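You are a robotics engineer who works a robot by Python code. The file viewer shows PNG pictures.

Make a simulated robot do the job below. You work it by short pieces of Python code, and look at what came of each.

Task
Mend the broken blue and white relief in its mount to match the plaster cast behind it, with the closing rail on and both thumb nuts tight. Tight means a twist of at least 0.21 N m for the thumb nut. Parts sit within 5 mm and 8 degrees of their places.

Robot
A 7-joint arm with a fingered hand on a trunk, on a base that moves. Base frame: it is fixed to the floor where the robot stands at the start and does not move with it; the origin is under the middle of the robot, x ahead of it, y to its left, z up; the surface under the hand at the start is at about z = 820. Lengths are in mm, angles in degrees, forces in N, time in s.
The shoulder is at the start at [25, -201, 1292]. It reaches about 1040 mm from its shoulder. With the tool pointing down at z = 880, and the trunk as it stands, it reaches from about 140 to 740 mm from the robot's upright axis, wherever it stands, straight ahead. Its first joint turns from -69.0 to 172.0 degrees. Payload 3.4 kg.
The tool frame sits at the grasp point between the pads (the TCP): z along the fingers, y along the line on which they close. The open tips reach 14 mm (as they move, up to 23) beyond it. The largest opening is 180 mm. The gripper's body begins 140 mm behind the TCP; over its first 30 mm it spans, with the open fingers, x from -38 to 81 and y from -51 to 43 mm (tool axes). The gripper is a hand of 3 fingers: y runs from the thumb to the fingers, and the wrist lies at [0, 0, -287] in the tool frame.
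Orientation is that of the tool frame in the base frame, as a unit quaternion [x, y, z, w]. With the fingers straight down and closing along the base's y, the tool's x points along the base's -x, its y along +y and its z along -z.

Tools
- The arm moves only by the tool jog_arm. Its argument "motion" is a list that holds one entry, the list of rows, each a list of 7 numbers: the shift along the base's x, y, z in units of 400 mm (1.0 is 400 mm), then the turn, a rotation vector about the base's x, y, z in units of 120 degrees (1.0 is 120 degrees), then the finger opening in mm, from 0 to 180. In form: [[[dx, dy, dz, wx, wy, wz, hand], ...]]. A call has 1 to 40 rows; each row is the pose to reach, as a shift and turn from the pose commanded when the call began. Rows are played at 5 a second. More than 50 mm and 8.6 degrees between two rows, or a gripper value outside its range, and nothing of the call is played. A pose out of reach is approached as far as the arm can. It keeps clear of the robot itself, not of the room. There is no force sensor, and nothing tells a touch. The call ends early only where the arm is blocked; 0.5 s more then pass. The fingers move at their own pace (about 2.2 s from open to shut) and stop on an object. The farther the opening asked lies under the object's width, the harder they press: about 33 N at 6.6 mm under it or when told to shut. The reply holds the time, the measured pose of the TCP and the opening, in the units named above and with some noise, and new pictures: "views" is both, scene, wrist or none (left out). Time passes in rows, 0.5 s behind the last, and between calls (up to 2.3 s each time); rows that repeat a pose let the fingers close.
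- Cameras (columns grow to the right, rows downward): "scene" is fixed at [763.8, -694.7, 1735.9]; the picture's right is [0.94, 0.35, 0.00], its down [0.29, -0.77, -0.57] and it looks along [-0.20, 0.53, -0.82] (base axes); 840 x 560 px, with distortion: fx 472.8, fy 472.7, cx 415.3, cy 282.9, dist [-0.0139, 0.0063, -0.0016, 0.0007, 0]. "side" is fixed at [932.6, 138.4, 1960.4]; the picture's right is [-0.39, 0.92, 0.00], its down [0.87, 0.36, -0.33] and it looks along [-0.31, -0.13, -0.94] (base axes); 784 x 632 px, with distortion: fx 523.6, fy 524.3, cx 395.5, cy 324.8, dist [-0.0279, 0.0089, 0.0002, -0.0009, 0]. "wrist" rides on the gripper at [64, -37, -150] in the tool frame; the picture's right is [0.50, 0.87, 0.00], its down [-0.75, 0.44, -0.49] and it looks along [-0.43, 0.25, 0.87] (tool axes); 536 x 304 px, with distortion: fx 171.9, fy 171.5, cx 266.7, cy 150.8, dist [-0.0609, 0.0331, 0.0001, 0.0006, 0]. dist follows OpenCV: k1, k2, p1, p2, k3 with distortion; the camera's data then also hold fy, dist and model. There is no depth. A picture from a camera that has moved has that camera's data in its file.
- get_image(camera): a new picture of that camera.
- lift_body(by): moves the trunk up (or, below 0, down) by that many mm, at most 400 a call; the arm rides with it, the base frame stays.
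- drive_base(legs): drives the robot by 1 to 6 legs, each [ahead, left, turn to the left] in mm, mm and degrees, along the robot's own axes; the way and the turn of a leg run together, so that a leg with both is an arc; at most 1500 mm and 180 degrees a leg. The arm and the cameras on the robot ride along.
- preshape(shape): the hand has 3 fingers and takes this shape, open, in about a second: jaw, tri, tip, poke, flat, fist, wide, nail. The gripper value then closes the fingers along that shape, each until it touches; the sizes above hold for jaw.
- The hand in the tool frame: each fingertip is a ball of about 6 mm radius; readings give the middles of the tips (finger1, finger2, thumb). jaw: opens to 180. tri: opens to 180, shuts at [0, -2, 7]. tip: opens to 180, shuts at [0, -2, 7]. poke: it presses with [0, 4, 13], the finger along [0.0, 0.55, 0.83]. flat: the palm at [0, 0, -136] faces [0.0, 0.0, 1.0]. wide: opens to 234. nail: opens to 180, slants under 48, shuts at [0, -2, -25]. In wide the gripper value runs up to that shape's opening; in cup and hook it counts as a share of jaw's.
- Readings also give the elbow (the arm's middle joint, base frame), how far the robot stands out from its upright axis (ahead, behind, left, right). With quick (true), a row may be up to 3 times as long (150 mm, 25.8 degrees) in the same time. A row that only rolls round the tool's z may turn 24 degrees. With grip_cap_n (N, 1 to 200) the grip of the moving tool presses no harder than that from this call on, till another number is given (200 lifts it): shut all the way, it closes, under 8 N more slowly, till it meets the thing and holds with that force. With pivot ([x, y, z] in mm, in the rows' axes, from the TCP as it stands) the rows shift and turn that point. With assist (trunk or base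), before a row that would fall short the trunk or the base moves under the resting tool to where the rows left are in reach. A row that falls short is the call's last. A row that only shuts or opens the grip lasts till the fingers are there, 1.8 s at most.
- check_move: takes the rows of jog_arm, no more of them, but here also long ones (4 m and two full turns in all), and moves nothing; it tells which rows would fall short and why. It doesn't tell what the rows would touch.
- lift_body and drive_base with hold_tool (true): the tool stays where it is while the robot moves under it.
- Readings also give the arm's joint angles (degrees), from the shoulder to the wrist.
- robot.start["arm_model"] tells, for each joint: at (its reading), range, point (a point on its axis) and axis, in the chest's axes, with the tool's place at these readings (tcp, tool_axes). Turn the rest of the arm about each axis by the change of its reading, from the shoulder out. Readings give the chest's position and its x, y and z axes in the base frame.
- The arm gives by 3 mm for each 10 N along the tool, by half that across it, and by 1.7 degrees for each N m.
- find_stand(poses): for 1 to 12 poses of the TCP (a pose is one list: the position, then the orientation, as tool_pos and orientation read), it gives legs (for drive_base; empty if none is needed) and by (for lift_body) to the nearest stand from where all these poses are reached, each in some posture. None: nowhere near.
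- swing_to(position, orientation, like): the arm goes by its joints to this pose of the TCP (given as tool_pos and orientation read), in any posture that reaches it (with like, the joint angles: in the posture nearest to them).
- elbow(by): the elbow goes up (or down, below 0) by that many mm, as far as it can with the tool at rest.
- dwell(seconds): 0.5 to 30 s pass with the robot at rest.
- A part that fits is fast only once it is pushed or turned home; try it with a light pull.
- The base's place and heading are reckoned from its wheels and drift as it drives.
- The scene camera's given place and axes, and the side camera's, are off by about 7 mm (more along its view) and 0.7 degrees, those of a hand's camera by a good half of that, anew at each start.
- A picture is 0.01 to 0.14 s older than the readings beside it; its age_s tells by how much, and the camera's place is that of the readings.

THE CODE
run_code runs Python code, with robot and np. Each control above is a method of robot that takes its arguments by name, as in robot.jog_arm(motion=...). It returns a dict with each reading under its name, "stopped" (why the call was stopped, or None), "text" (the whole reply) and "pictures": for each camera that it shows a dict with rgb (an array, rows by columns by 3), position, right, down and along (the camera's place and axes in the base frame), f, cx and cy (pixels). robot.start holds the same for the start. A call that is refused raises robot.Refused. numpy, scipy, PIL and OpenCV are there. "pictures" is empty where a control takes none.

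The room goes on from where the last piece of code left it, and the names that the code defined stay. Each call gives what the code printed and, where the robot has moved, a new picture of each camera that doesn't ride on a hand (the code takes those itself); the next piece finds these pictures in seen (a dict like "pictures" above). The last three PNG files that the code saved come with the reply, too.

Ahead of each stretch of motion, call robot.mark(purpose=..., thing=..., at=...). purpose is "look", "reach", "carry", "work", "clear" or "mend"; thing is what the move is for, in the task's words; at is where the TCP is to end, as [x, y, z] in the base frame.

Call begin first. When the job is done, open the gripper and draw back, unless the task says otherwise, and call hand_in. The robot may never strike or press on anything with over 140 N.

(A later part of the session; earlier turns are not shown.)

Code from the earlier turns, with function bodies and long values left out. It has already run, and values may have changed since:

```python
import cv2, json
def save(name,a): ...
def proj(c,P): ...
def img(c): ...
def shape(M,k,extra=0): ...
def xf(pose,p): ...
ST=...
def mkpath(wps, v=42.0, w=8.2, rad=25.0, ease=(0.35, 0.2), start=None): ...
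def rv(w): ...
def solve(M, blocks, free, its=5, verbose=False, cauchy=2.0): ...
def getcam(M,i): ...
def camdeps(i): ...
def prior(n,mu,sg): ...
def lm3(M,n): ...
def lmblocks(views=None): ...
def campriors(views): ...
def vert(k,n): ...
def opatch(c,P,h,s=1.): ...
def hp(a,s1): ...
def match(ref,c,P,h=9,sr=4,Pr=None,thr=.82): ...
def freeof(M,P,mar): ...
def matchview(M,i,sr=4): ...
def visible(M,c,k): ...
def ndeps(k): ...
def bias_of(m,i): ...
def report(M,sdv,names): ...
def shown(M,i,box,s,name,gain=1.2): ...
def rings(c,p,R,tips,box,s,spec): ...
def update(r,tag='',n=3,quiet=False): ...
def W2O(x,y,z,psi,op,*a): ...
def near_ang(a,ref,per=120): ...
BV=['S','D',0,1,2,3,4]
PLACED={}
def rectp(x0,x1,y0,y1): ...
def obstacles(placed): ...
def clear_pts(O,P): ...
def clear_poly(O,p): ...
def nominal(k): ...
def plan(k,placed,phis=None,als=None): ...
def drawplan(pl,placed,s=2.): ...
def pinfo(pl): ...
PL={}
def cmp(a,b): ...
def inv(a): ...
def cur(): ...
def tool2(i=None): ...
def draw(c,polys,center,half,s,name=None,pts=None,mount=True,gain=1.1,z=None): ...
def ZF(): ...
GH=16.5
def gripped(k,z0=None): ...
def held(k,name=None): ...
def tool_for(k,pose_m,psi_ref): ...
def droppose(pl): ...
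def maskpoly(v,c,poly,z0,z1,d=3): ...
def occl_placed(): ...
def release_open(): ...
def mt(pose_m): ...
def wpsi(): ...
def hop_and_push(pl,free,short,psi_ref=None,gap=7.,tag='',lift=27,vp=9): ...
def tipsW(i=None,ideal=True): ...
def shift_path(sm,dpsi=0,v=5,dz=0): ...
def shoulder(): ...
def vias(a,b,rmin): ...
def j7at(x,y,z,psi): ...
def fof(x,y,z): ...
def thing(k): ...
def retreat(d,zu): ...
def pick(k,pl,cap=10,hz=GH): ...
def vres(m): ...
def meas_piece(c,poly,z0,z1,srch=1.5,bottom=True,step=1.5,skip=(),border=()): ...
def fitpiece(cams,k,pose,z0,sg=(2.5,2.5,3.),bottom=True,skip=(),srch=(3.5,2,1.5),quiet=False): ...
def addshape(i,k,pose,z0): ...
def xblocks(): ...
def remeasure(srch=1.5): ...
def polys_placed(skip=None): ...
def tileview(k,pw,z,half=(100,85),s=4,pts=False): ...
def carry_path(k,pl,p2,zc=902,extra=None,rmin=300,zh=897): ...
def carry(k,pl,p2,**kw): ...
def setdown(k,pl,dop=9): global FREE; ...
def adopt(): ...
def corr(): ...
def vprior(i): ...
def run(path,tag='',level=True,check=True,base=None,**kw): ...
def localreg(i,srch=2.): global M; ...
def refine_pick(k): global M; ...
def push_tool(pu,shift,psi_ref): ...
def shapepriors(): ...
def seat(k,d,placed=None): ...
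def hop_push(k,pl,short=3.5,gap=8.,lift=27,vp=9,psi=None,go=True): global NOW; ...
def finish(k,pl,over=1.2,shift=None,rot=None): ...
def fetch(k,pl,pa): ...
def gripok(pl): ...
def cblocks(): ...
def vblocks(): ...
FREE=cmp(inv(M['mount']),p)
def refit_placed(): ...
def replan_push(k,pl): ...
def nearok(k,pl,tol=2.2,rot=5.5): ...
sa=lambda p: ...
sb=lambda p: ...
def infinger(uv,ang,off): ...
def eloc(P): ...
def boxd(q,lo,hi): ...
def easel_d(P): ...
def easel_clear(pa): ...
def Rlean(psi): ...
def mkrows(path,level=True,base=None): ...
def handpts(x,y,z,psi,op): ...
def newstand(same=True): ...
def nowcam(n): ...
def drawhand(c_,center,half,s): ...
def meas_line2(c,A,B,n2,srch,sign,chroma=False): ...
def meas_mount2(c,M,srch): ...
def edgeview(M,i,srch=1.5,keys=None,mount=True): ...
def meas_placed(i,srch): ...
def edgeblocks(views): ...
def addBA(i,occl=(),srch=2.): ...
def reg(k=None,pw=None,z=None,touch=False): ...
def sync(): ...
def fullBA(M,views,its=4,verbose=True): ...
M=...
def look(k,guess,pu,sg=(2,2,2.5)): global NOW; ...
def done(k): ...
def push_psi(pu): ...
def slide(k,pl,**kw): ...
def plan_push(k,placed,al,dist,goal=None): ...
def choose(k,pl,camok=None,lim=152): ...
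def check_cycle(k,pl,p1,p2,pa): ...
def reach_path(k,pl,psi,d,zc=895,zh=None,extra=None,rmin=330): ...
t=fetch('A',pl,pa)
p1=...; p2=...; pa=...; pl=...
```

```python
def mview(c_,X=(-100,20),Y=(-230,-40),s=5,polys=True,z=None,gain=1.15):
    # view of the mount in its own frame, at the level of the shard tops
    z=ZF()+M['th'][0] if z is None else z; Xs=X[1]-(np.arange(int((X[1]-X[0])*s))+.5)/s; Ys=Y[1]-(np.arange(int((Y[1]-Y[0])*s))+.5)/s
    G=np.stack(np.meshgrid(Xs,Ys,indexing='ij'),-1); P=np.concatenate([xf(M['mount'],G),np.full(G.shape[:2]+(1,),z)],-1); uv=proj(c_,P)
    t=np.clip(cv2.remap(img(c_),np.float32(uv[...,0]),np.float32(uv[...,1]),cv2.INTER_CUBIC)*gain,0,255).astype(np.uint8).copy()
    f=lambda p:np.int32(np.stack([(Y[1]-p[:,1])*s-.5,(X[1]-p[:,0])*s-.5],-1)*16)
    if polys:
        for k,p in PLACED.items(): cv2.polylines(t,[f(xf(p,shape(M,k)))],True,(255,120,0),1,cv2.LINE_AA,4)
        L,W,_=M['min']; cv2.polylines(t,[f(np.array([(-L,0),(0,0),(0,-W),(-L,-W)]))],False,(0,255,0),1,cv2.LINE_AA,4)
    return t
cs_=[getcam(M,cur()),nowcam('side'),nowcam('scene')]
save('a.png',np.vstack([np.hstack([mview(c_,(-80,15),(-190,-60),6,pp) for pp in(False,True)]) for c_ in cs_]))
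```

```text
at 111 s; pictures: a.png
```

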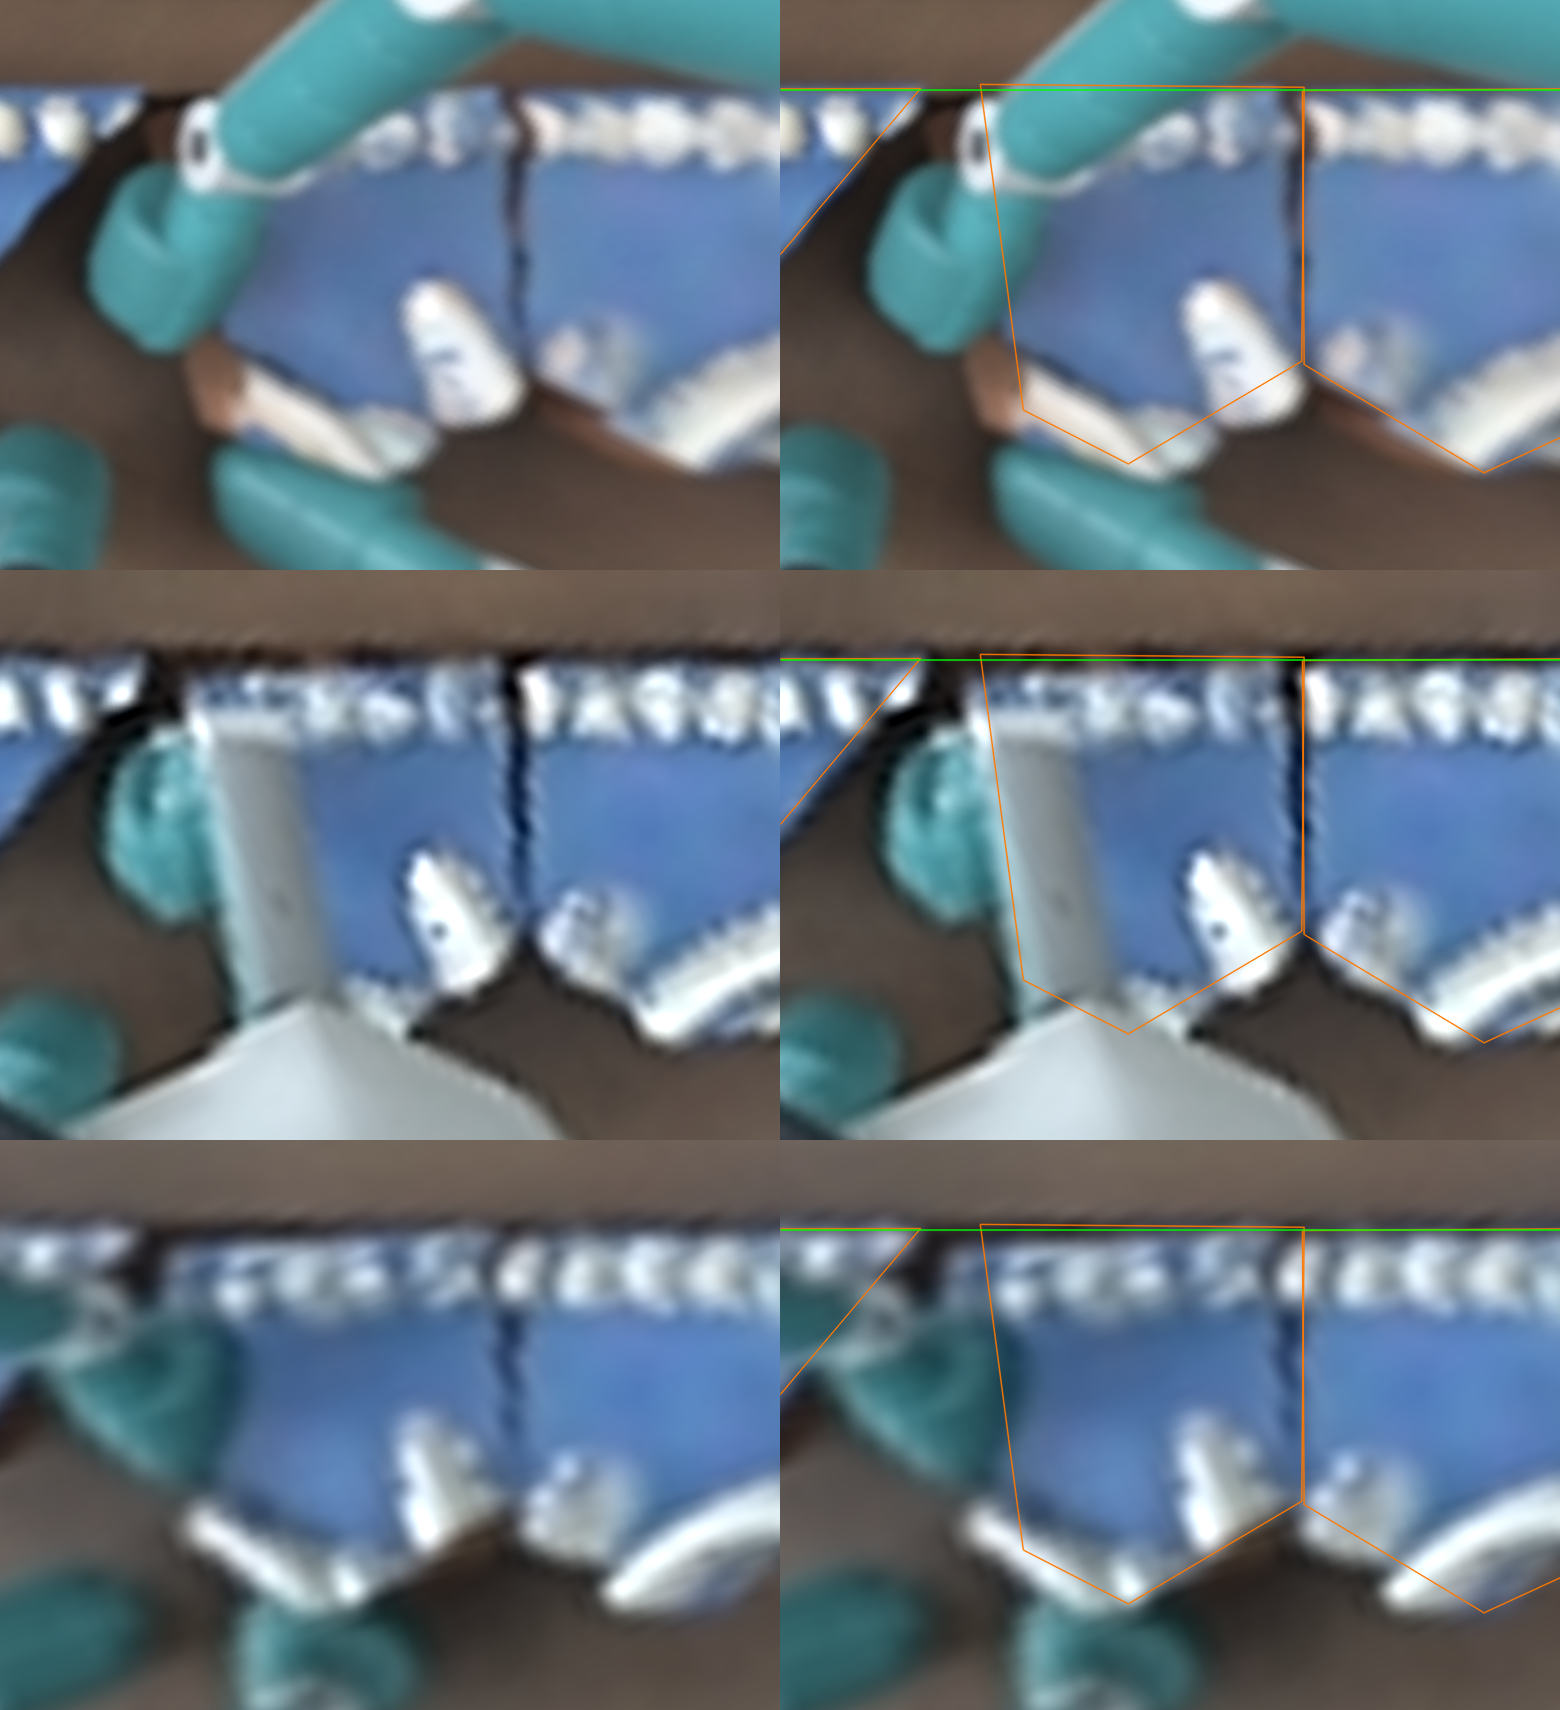

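```python
del PLACED['A']; pl=PL['A']; NOW=seat('A',pl['pu']['d'])+[-1.6,1.8,3.5]
def views3(k,s=6,hw=(48,62)):
    c=PLACED[k] if k in PLACED else NOW; X=(c[0]-hw[0],c[0]+hw[0]);Y=(c[1]-hw[1],c[1]+hw[1]); had=k in PLACED
    if not had: PLACED[k]=NOW.copy()
    cs_=[getcam(M,cur()),nowcam('side')]; t=np.vstack([np.hstack([mview(c_,X,Y,s,pp) for pp in(False,True)]) for c_ in cs_])
    if not had: del PLACED[k]
    return t
finish('A',pl,over=1.2); done('A'); save('a.png',views3('A'))
```

```text
[38 A home] t=112.0 rows 3 [614.1  19.8 869.1] psi -156.4 err [-0.9 -0.1  1.1] -0.35 tilt [0.3 0.2] w 24.8 q [38, 89, -83, 137, 52, -62, 149]  
   reg (4, (0, 136), 91) [ 0.21  0.41 -1.25 -0.02  0.2  -0.01]
   fit A n [[3, 0, 1, 0, 0]] d [ 1.16 -1.03  0.22] sd [0.63 0.51 1.18]
   to seat [-1.2  1.  -0.2] vs nominal [ 1.6 -3.9  0.2] tips [7.4 8. ]
at 112 s; pictures: scene, side, a.png
```

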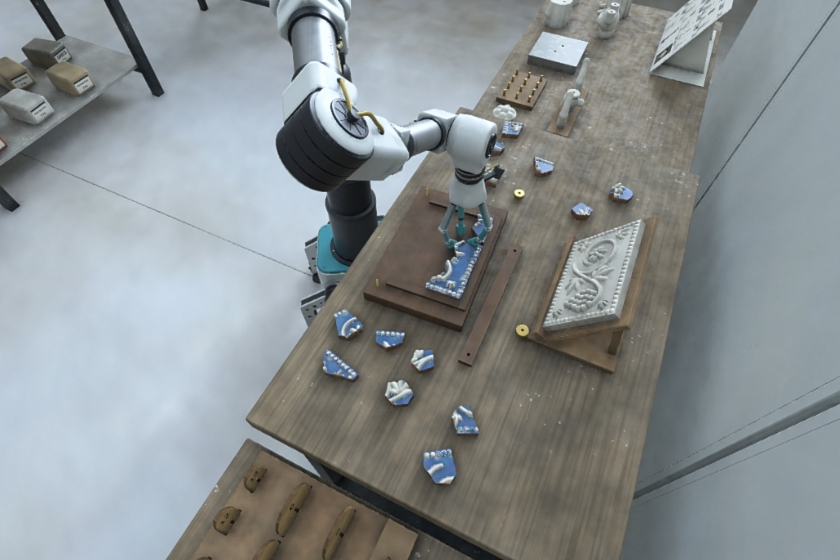

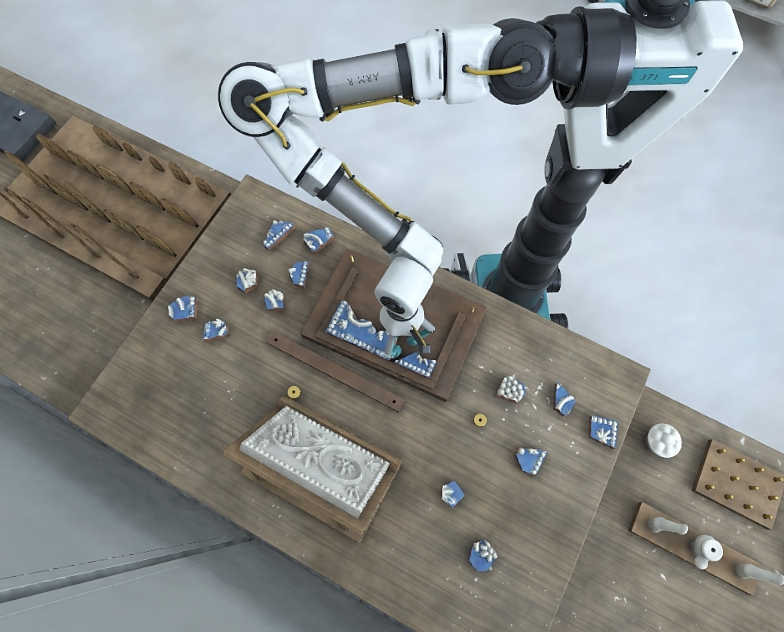

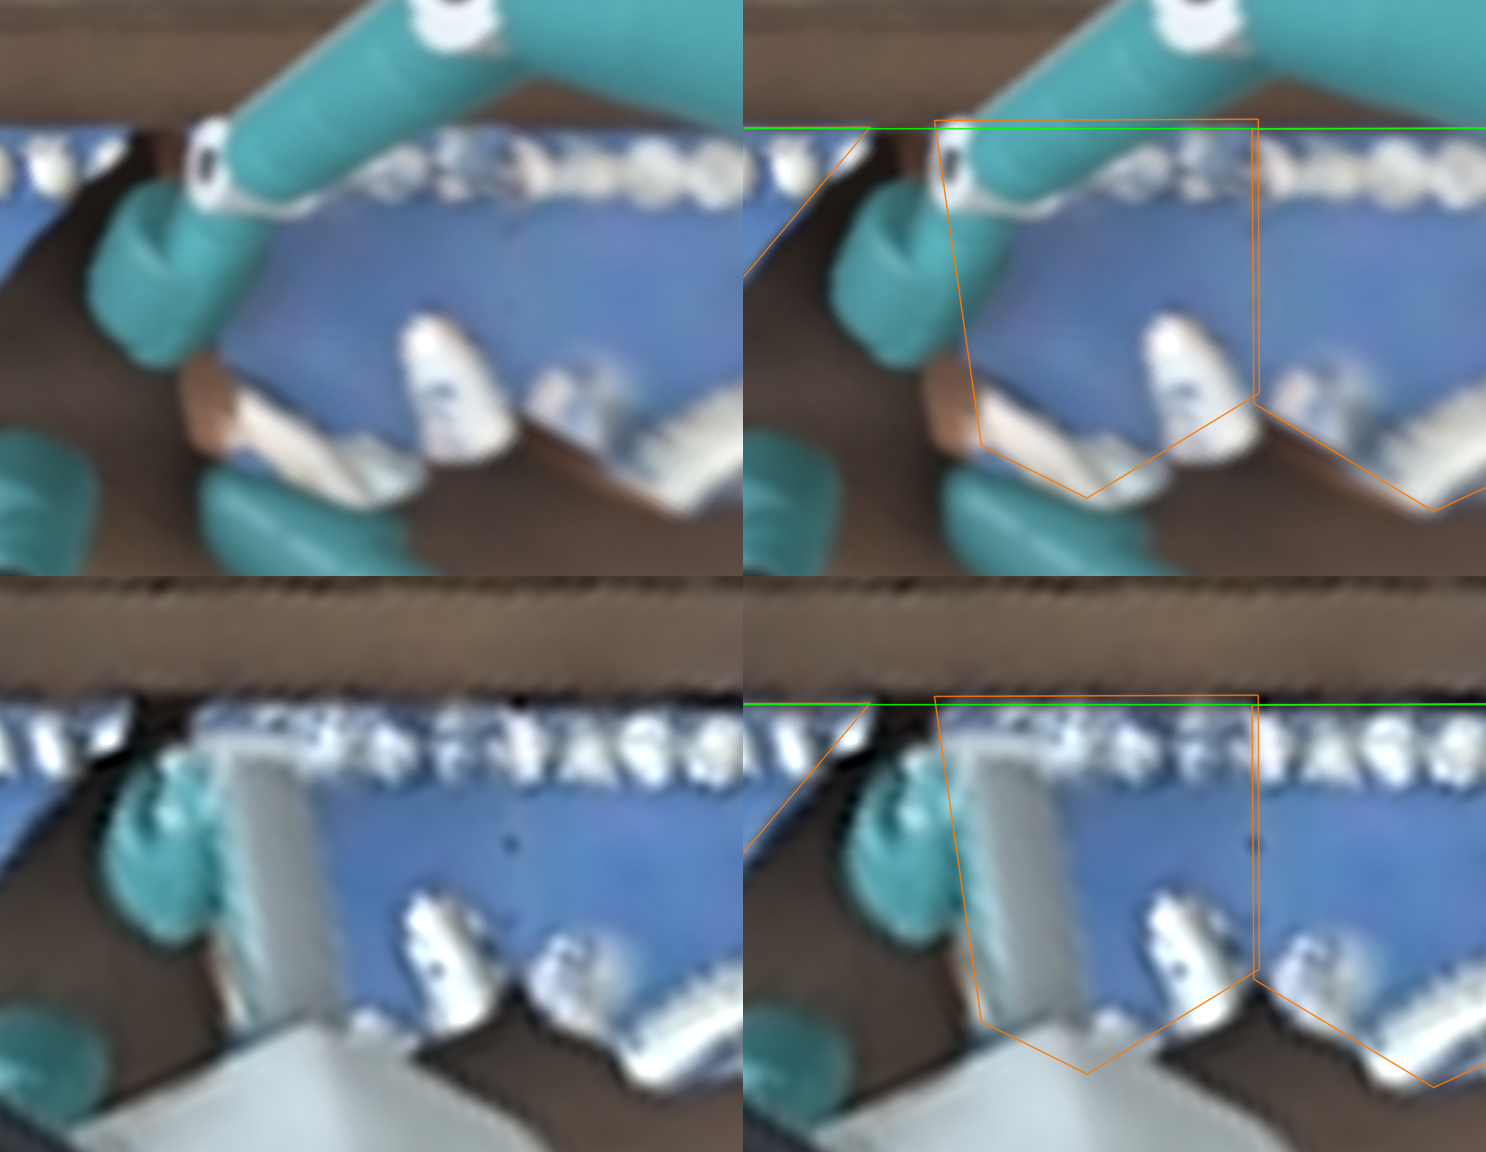

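```python
import inspect
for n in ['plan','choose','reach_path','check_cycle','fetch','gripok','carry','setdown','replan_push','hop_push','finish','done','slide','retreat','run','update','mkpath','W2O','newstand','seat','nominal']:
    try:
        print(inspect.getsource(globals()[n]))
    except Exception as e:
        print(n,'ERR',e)
```

```text
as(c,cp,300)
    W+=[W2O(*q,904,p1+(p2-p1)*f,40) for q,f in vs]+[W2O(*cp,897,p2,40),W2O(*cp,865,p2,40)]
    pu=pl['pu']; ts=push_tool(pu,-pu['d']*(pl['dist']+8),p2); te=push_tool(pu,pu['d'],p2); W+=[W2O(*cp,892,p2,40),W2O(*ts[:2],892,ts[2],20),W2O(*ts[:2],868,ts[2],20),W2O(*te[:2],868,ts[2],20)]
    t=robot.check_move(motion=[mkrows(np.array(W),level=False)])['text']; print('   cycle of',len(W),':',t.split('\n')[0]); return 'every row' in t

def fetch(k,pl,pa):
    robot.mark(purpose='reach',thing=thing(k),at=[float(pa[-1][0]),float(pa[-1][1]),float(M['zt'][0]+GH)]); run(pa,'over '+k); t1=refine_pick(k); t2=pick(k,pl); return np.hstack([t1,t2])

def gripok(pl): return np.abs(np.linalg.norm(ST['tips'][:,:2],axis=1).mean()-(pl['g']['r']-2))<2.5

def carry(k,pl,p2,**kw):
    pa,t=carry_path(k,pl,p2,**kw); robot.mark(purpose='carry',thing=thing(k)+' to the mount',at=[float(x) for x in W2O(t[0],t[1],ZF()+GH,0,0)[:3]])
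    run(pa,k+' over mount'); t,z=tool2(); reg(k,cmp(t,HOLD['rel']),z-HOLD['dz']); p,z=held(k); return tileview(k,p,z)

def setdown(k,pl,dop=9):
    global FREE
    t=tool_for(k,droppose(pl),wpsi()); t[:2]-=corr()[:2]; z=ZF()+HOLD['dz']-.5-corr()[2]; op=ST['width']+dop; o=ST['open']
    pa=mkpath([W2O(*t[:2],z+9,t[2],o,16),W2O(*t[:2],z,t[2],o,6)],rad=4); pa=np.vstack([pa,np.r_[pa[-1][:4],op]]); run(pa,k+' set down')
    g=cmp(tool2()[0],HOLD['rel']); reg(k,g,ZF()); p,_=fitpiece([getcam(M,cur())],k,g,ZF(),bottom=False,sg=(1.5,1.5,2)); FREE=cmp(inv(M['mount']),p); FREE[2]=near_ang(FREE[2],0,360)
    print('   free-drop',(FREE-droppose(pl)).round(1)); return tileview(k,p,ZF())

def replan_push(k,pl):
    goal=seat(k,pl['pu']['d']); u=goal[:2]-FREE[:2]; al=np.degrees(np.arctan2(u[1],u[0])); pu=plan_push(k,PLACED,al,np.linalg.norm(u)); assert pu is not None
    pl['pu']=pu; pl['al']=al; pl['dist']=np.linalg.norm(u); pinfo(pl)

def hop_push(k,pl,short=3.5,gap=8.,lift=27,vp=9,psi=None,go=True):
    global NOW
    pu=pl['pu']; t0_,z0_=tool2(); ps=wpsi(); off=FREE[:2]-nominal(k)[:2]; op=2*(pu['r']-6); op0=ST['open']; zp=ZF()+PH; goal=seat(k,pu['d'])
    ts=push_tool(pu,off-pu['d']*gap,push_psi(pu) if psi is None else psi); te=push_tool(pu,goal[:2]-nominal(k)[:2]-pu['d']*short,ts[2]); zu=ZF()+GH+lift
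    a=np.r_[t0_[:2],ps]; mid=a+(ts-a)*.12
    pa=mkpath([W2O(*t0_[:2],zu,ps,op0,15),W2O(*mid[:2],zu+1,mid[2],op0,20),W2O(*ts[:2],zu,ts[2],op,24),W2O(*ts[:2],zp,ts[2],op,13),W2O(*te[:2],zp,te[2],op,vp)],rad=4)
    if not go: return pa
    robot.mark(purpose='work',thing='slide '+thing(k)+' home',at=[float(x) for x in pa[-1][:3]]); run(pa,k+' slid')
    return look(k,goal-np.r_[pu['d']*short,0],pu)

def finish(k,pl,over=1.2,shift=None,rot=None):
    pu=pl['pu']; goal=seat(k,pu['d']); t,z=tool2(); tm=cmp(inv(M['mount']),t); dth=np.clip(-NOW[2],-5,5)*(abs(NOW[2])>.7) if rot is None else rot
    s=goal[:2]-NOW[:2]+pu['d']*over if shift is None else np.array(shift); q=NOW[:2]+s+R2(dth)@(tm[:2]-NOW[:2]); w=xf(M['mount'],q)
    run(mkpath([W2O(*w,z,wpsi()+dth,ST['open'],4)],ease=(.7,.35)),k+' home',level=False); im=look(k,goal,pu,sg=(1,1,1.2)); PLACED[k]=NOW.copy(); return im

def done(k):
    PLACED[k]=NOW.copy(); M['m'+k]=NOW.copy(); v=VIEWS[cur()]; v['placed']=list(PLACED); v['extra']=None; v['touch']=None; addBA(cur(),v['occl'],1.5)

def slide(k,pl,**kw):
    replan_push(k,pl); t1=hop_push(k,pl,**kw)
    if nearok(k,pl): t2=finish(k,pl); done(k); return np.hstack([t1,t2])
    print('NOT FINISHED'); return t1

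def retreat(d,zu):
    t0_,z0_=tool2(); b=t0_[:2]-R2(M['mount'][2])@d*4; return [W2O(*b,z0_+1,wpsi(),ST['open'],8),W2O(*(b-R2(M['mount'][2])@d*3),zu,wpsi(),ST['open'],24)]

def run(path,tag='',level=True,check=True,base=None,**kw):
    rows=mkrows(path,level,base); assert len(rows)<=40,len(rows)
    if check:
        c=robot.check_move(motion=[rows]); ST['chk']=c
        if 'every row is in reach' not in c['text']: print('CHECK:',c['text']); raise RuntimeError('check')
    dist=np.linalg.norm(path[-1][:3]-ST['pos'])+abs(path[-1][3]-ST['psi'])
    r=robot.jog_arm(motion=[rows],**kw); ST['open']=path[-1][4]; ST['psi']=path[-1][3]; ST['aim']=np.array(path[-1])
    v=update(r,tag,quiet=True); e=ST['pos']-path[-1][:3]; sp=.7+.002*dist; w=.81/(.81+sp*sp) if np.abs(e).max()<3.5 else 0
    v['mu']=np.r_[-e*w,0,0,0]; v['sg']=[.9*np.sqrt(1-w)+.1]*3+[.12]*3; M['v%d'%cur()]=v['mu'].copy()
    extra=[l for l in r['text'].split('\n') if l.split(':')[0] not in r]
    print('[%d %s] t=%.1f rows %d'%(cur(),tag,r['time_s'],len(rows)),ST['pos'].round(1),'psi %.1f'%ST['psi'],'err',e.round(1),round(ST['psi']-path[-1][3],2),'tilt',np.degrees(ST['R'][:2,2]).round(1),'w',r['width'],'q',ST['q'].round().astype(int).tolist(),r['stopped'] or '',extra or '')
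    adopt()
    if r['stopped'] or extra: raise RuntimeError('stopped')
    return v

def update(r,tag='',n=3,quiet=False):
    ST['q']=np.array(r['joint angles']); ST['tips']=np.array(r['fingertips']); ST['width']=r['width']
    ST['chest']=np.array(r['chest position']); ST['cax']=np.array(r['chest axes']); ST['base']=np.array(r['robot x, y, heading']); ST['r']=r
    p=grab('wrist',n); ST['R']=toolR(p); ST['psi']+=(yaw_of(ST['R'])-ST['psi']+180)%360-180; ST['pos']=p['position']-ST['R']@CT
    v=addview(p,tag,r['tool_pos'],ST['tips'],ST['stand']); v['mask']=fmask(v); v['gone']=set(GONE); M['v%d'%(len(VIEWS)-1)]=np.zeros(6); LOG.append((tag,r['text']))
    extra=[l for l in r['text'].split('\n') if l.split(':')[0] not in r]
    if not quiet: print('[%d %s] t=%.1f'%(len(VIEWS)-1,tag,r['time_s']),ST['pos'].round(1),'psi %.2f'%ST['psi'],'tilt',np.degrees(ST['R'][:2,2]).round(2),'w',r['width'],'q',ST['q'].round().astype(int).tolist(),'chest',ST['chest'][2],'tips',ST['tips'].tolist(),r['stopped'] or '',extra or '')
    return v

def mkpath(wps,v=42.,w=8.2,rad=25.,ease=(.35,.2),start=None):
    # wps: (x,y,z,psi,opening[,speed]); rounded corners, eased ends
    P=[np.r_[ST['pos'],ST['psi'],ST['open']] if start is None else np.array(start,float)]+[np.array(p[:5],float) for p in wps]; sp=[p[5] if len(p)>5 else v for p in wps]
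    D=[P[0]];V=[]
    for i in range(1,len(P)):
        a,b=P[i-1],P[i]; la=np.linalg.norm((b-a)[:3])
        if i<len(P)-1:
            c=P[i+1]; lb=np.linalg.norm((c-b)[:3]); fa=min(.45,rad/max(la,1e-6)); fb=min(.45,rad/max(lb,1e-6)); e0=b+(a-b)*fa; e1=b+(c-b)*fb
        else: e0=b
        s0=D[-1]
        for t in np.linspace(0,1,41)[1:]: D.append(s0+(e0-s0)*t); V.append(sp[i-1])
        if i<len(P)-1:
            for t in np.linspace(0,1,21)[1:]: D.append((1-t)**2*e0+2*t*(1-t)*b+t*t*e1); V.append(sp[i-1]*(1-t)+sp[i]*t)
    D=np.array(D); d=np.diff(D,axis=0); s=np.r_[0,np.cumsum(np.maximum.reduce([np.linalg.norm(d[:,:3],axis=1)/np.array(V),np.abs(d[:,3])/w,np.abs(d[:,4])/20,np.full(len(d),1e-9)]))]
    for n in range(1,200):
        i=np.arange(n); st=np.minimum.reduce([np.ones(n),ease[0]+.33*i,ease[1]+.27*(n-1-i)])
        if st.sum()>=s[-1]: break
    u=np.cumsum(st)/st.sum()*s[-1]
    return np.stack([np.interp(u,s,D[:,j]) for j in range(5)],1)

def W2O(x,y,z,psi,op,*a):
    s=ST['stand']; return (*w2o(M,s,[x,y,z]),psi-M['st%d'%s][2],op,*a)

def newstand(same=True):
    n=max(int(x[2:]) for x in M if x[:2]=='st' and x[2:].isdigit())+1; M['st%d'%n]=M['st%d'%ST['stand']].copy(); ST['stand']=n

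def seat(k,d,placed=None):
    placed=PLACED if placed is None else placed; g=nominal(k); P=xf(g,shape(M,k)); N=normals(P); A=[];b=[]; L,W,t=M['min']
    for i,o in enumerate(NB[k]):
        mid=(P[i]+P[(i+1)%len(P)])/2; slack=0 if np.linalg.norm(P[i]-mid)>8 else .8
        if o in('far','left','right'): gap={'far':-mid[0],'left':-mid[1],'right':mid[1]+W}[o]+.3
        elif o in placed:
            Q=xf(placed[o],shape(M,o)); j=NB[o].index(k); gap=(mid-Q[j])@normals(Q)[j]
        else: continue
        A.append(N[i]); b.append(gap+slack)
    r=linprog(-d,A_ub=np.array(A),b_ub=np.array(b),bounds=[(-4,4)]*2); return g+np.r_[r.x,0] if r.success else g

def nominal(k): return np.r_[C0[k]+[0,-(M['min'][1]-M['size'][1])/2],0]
at 112 s; pictures: none, as the robot has not moved
```

```python
PLACED['A']=nominal('A')+np.array([0.3,-2.8,0]); M['mA']=PLACED['A'].copy()
print({k:(PLACED[k]-nominal(k)).round(1) for k in PLACED})
pa=mkpath(retreat(PL['A']['pu']['d'],895),rad=4)
robot.mark(purpose='clear',thing=thing('A'),at=[float(x) for x in pa[-1][:3]])
run(pa,'off A',level=False)
robot.mark(purpose='reach',thing=thing('M'),at=[float(x) for x in W2O(*M['pM'][:2],836,0,0)[:3]])
r=robot.lift_body(by=57,hold_tool=True); update(r,'trunk up')
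print(r['text'])
reg()
save(np.vstack([mview(getcam(M,cur()),(-130,20),(-260,10),4,False),mview(nowcam('side'),(-130,20),(-260,10),4,True)]),'a.png')
```

```text
{'K': array([ 0.2, -2. ,  0.1]), 'J': array([ 0.2, -2.8,  0.4]), 'Q': array([-0.1,  2.3, -1.1]), 'I': array([0.2, 1.7, 0.1]), 'A': array([ 0.3, -2.8,  0. ])}
[39 off A] t=113.4 rows 4 [609.9  23.4 896.8] psi -156.3 err [ 0.8 -1.5  1.8] 0.1 tilt [0.2 0.2] w 24.3 q [39, 91, -81, 141, 55, -64, 149]  
[40 trunk up] t=114.7 [608.8  23.9 895.5] psi -156.40 tilt [0.11 0.29] w 24.3 q [38, 86, -87, 134, 48, -60, 151] chest 1426.8 tips [[16.0, 8.9, 7.0], [-15.4, 9.6, 7.8], [0.3, -18.7, 7.5]]  
time_s: 114.7
tool_pos: [608.9, 22.4, 893.2]
orientation: [0.979, 0.205, 0.001, -0.001]
width: 24.3
shape: jaw
fingertips: [[16.0, 8.9, 7.0], [-15.4, 9.6, 7.8], [0.3, -18.7, 7.5]]
joint angles: [38.0, 85.6, -87.3, 134.3, 48.4, -60.2, 151.3]
elbow: [491.9, -260.4, 1380.6]
trunk travel left (down, up): [-534.0, 8.0]
robot x, y, heading: [189.1, 247.8, 24.8]
stands out: [374.0, 281.0, 258.0, 663.0]
chest position: [195.3, 238.0, 1426.8]
chest axes: [[0.9086, 0.4176, -0.0009], [-0.4176, 0.9086, 0.0056], [0.0032, -0.0047, 1.0]]
   reg (7, (0, 112), 86) [ 1.01  0.16 -1.02 -0.13  0.04 -0.02]
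Traceback (most recent call last):
  File "code71", line 10, in <module>
    save(np.vstack([mview(getcam(M,cur()),(-130,20),(-260,10),4,False),mview(nowcam('side'),(-130,20),(-260,10),4,True)]),'a.png')
    ~~~~^^^^^^^^^^^^^^^^^^^^^^^^^^^^^^^^^^^^^^^^^^^^^^^^^^^^^^^^^^^^^^^^^^^^^^^^^^^^^^^^^^^^^^^^^^^^^^^^^^^^^^^^^^^^^^^^^^^^^^^^^^
  File "code2", line 12, in save
    def save(name,a): Image.fromarray(np.clip(a,0,255).astype(np.uint8)).save(name)
                                      ~~~~~~~^^^^^^^^^
numpy._core._exceptions._UFuncNoLoopError: ufunc 'clip' did not contain a loop with signature matching types (dtype('<U5'), dtype('int64'), dtype('int64')) -> None
at 115 s; pictures: scene, side
```

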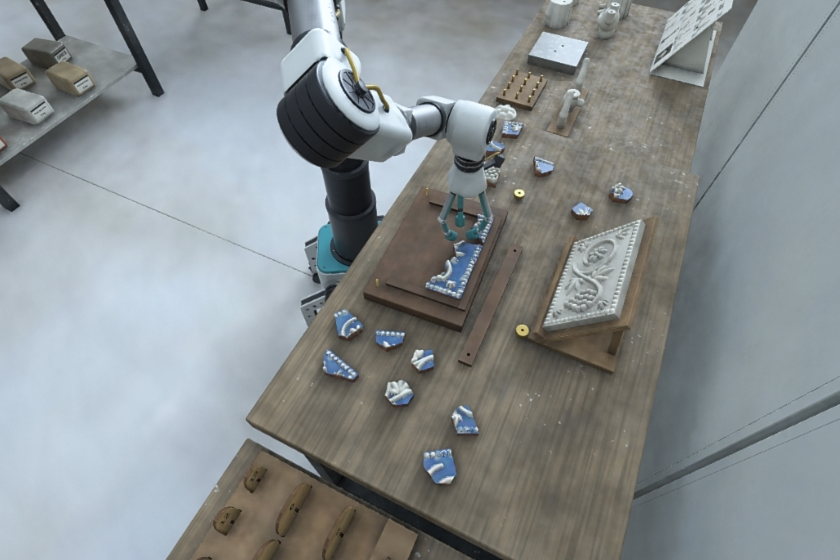

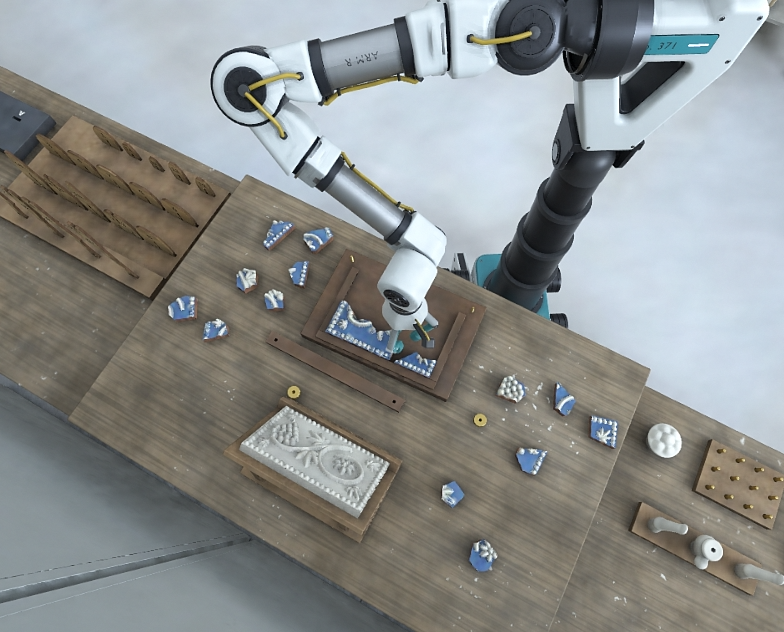

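```python
save('a.png',np.vstack([mview(getcam(M,cur()),(-130,20),(-260,10),4,False),mview(nowcam('side'),(-130,20),(-260,10),4,True)]))
k='M'; pl=PL[k]; pinfo(pl)
p1,p2=choose(k,pl,lim=160); pa=reach_path(k,pl,p1,None); check_cycle(k,pl,p1,p2,pa); print(len(pa))
t=drawplan(pl,PLACED)
if t is not None: save('b.png',t)
```

```text
M al -6 dist 45 grip phi 60 r 27.3 ang 23 cv 11.5 push r 14.3 phi -167 [ 29. -24.] [-12.  12.] cl 3.7
   psi options [(25.1, -95.5, 28.2, 110, -28), (41.2, 24.5, 148.2, -10, -148), (69.9, 144.5, -91.8, -130, 92)] ik 0.0 0.1
   cycle of 15 : every row is in reach
12
at 115 s; pictures: scene, side, a.png, b.png
```

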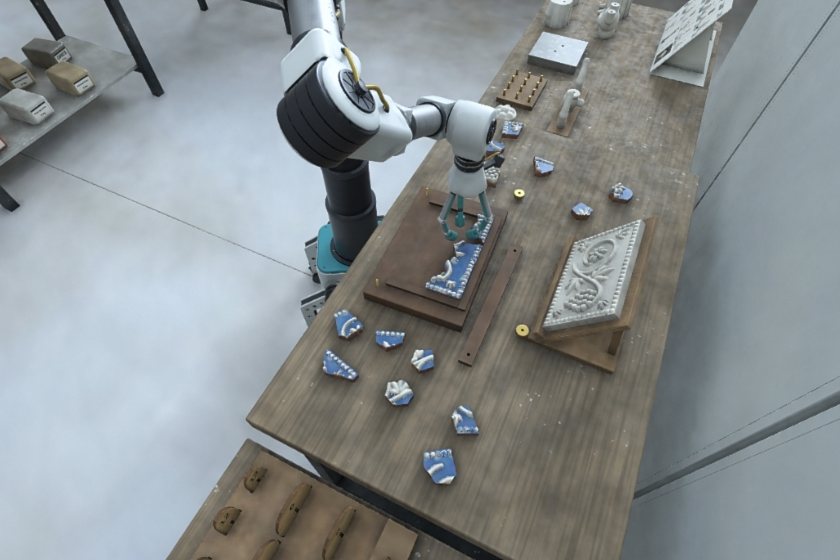

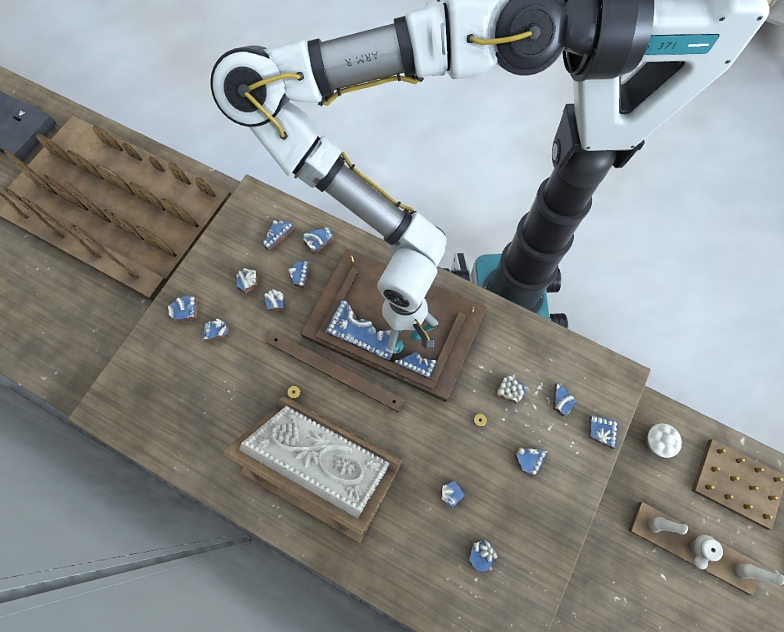

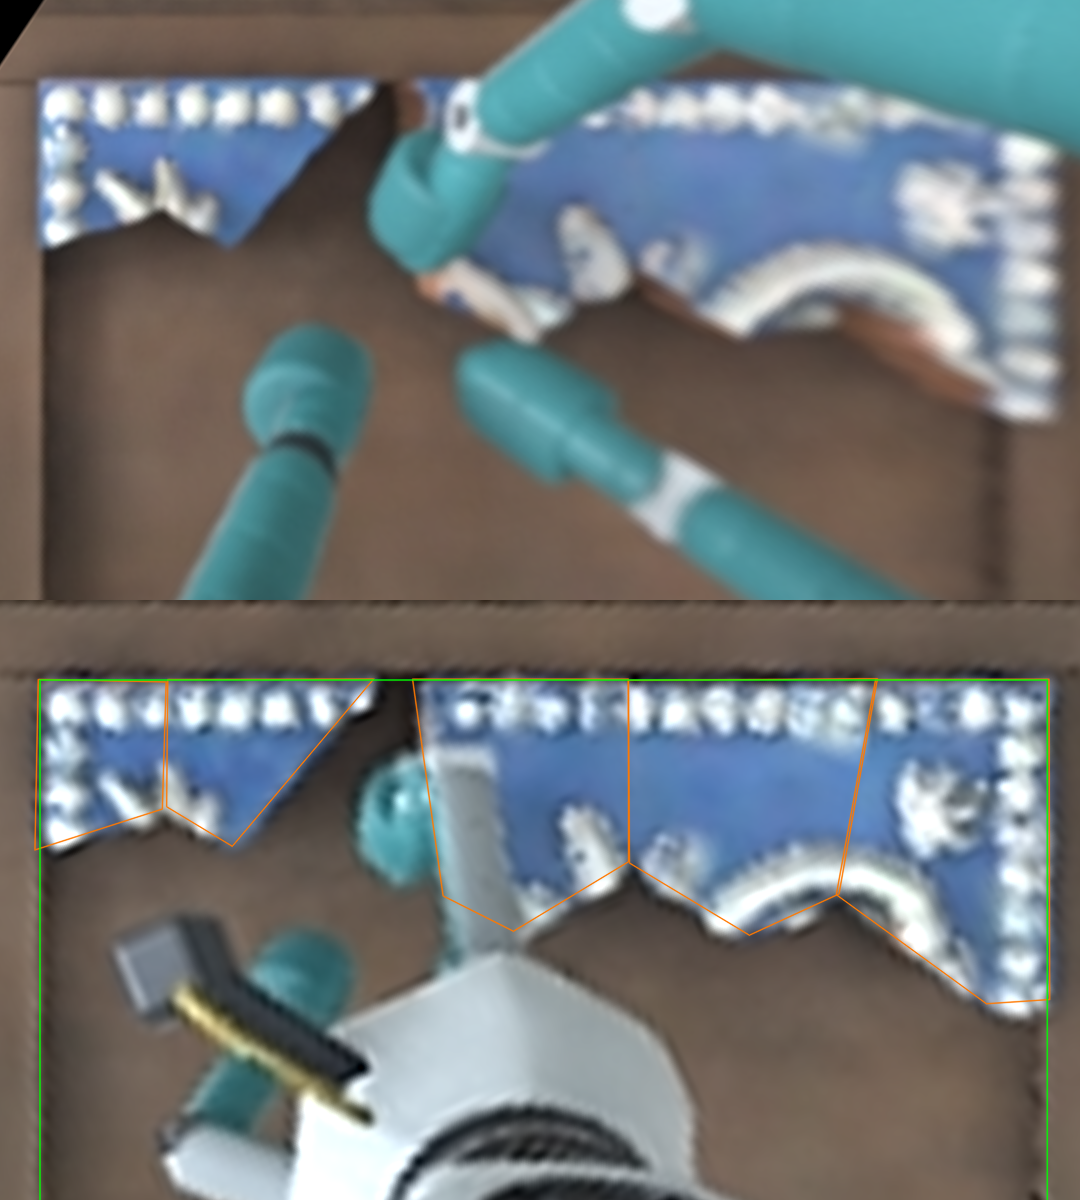

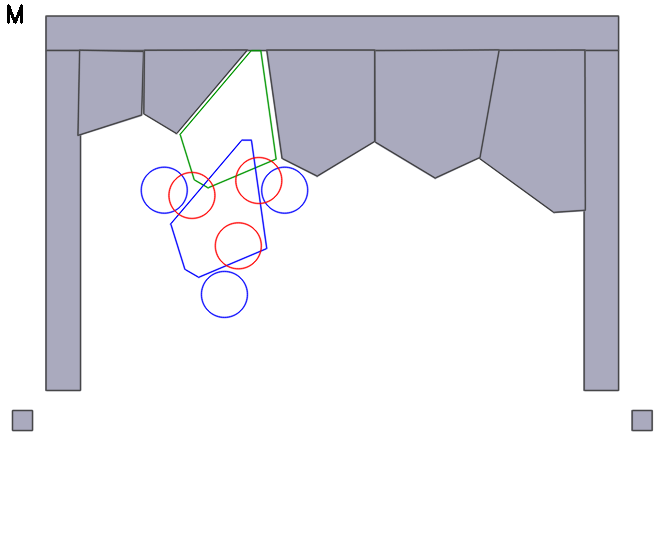

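```python
t1=fetch(k,pl,pa); print(gripok(pl)); save('a.png',t1)
if gripok(pl):
    t2=carry(k,pl,p2); t3=setdown(k,pl); save('b.png',np.hstack([t2,t3]))
```

```text
[41 over M] t=117.7 rows 12 [598.1 401.6 880.8] psi -95.5 err [1.2 0.1 2.3] 0.24 tilt [-0.   0.4] w 54.0 q [56, 30, -94, 112, 55, -82, 115]  
   pick view (29, (161, 13), 0) v [-0.7   0.41 -0.23 -0.1   0.16 -0.1 ] shard moved [ 0.05 -0.02 -0.06] sd [0.09 0.07 0.24]
[42 M gripped] t=120.4 rows 8 [596.7 402.  835.6] psi -95.8 err [-0.3  0.5 -0.9] 0.0 tilt [ 0.2 -0.1] w 40.8 q [54, 28, -96, 106, 51, -78, 114]  
   fit M n [[9, 9, 0, 11, 5, 2]] d [ 0.89 -1.56  1.41] sd [0.16 0.14 0.44]
   r pred 27.3, tips [23.9 25.2 23.6] dz 16.1
True
[43 M over mount] t=125.0 rows 20 [577.6  37.3 896.6] psi 26.3 err [-1.5 -0.4 -0.4] -0.24 tilt [-0.3 -0. ] w 40.5 q [62, 85, -116, 138, 44, -60, -25]  
   reg (9, (9, 36), 17) [ 0.83  0.52 -0.85 -0.04 -0.01 -0.09]
   fit M n [[9, 8, 0, 11, 6, 2]] d [-0.19  0.33 -0.55] sd [0.16 0.13 0.45]
[44 M set down] t=127.3 rows 7 [579.   37.8 865.4] psi 27.3 err [-0.2  0.4  1.2] 0.14 tilt [-0.   0.3] w 47.5 q [59, 82, -117, 134, 40, -56, -23]  
   reg (8, (0, 55), 34) [ 0.35 -0.43 -0.97 -0.03 -0.03 -0.07]
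   fit M n [[14, 10, 0, 12, 6, 2]] d [-0.06 -0.8  -0.28] sd [0.14 0.13 0.41]
   free-drop [-0.1 -0.6 -0.1]
at 127 s; pictures: scene, side, a.png, b.png
```

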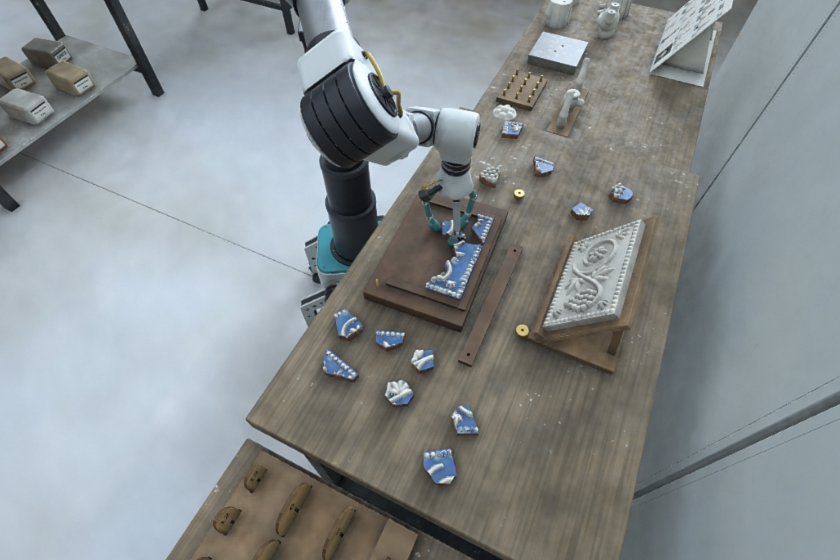

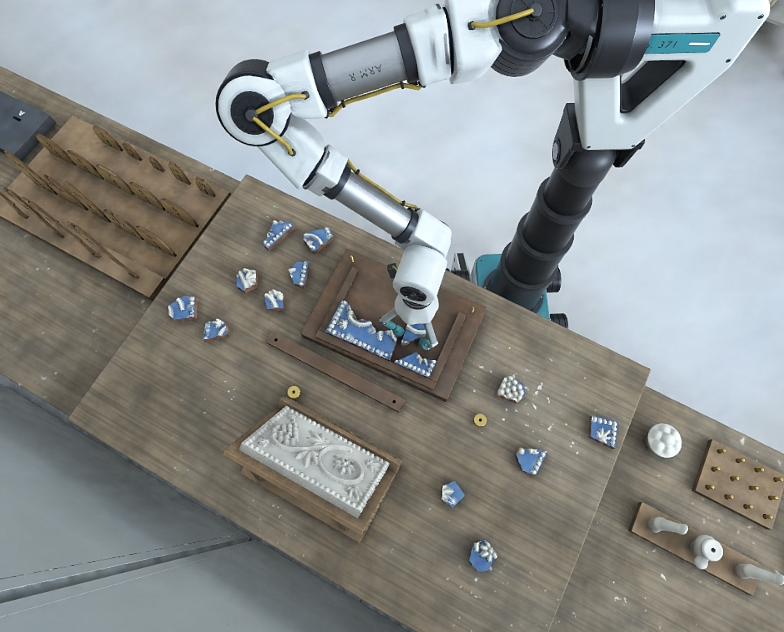

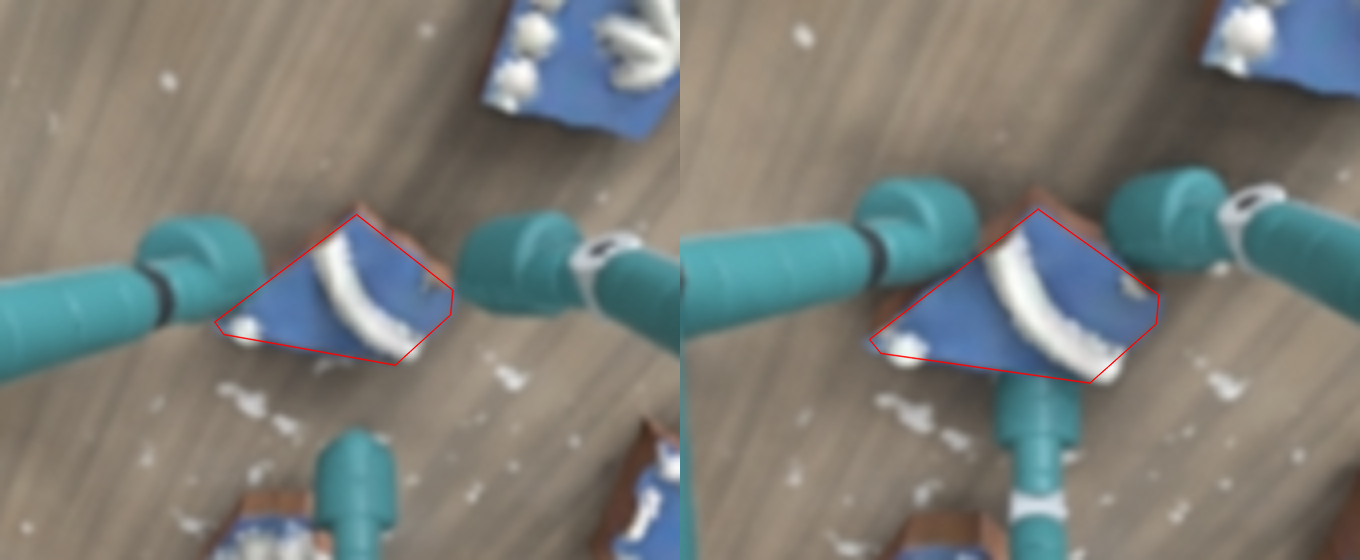

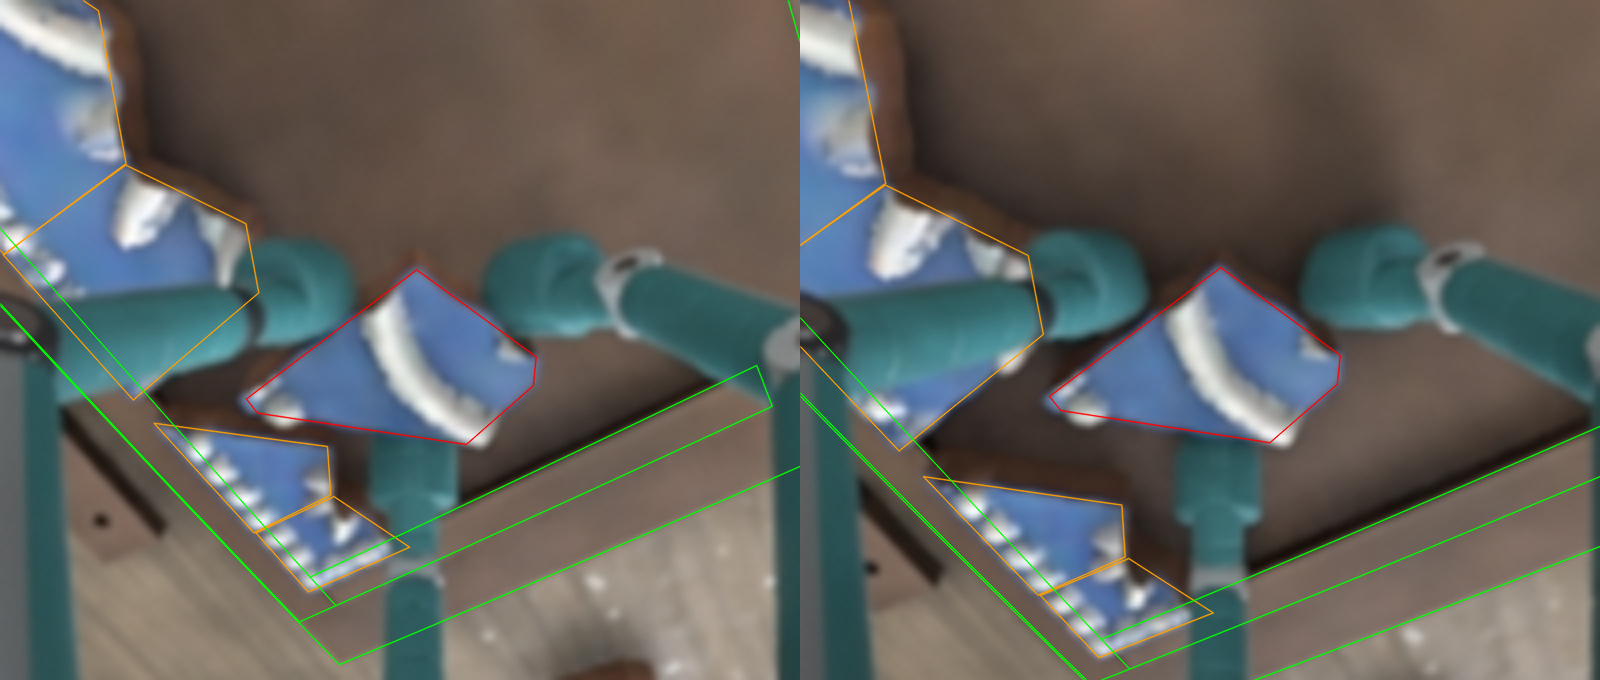

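```python
print(seat(k,pl['pu']['d'])-nominal(k)); replan_push(k,pl); t1=hop_push(k,pl); print(ST['nowsd']); save('a.png',views3(k))
```

```text
[ 1.18492158 -2.84676853  0.        ]
M al -9 dist 47 grip phi 60 r 27.3 ang 23 cv 11.5 push r 15.3 phi -169 [ 31. -21.] [-13.  12.] cl 3.0
[45 M slid] t=130.5 rows 14 [586.6  35.3 867.6] psi 38.9 err [ 0.2  0.2 -0.4] 0.2 tilt [-0. -0.] w 17.6 q [60, 82, -118, 133, 41, -56, -36]  
   reg (5, (0, 53), 17) [-1.1  -0.57 -0.15 -0.01  0.06 -0.01]
   fit M n [[4, 0, 0, 0, 1, 0]] d [ 2.04  0.54 -1.88] sd [0.63 0.79 2.28]
   to seat [ 1.4 -1.1  1.9] vs nominal [-0.3 -1.7 -1.9] tips [ 7.8 11.3]
[0.62881631 0.79331844 2.27668091]
at 130 s; pictures: scene, side, a.png
```

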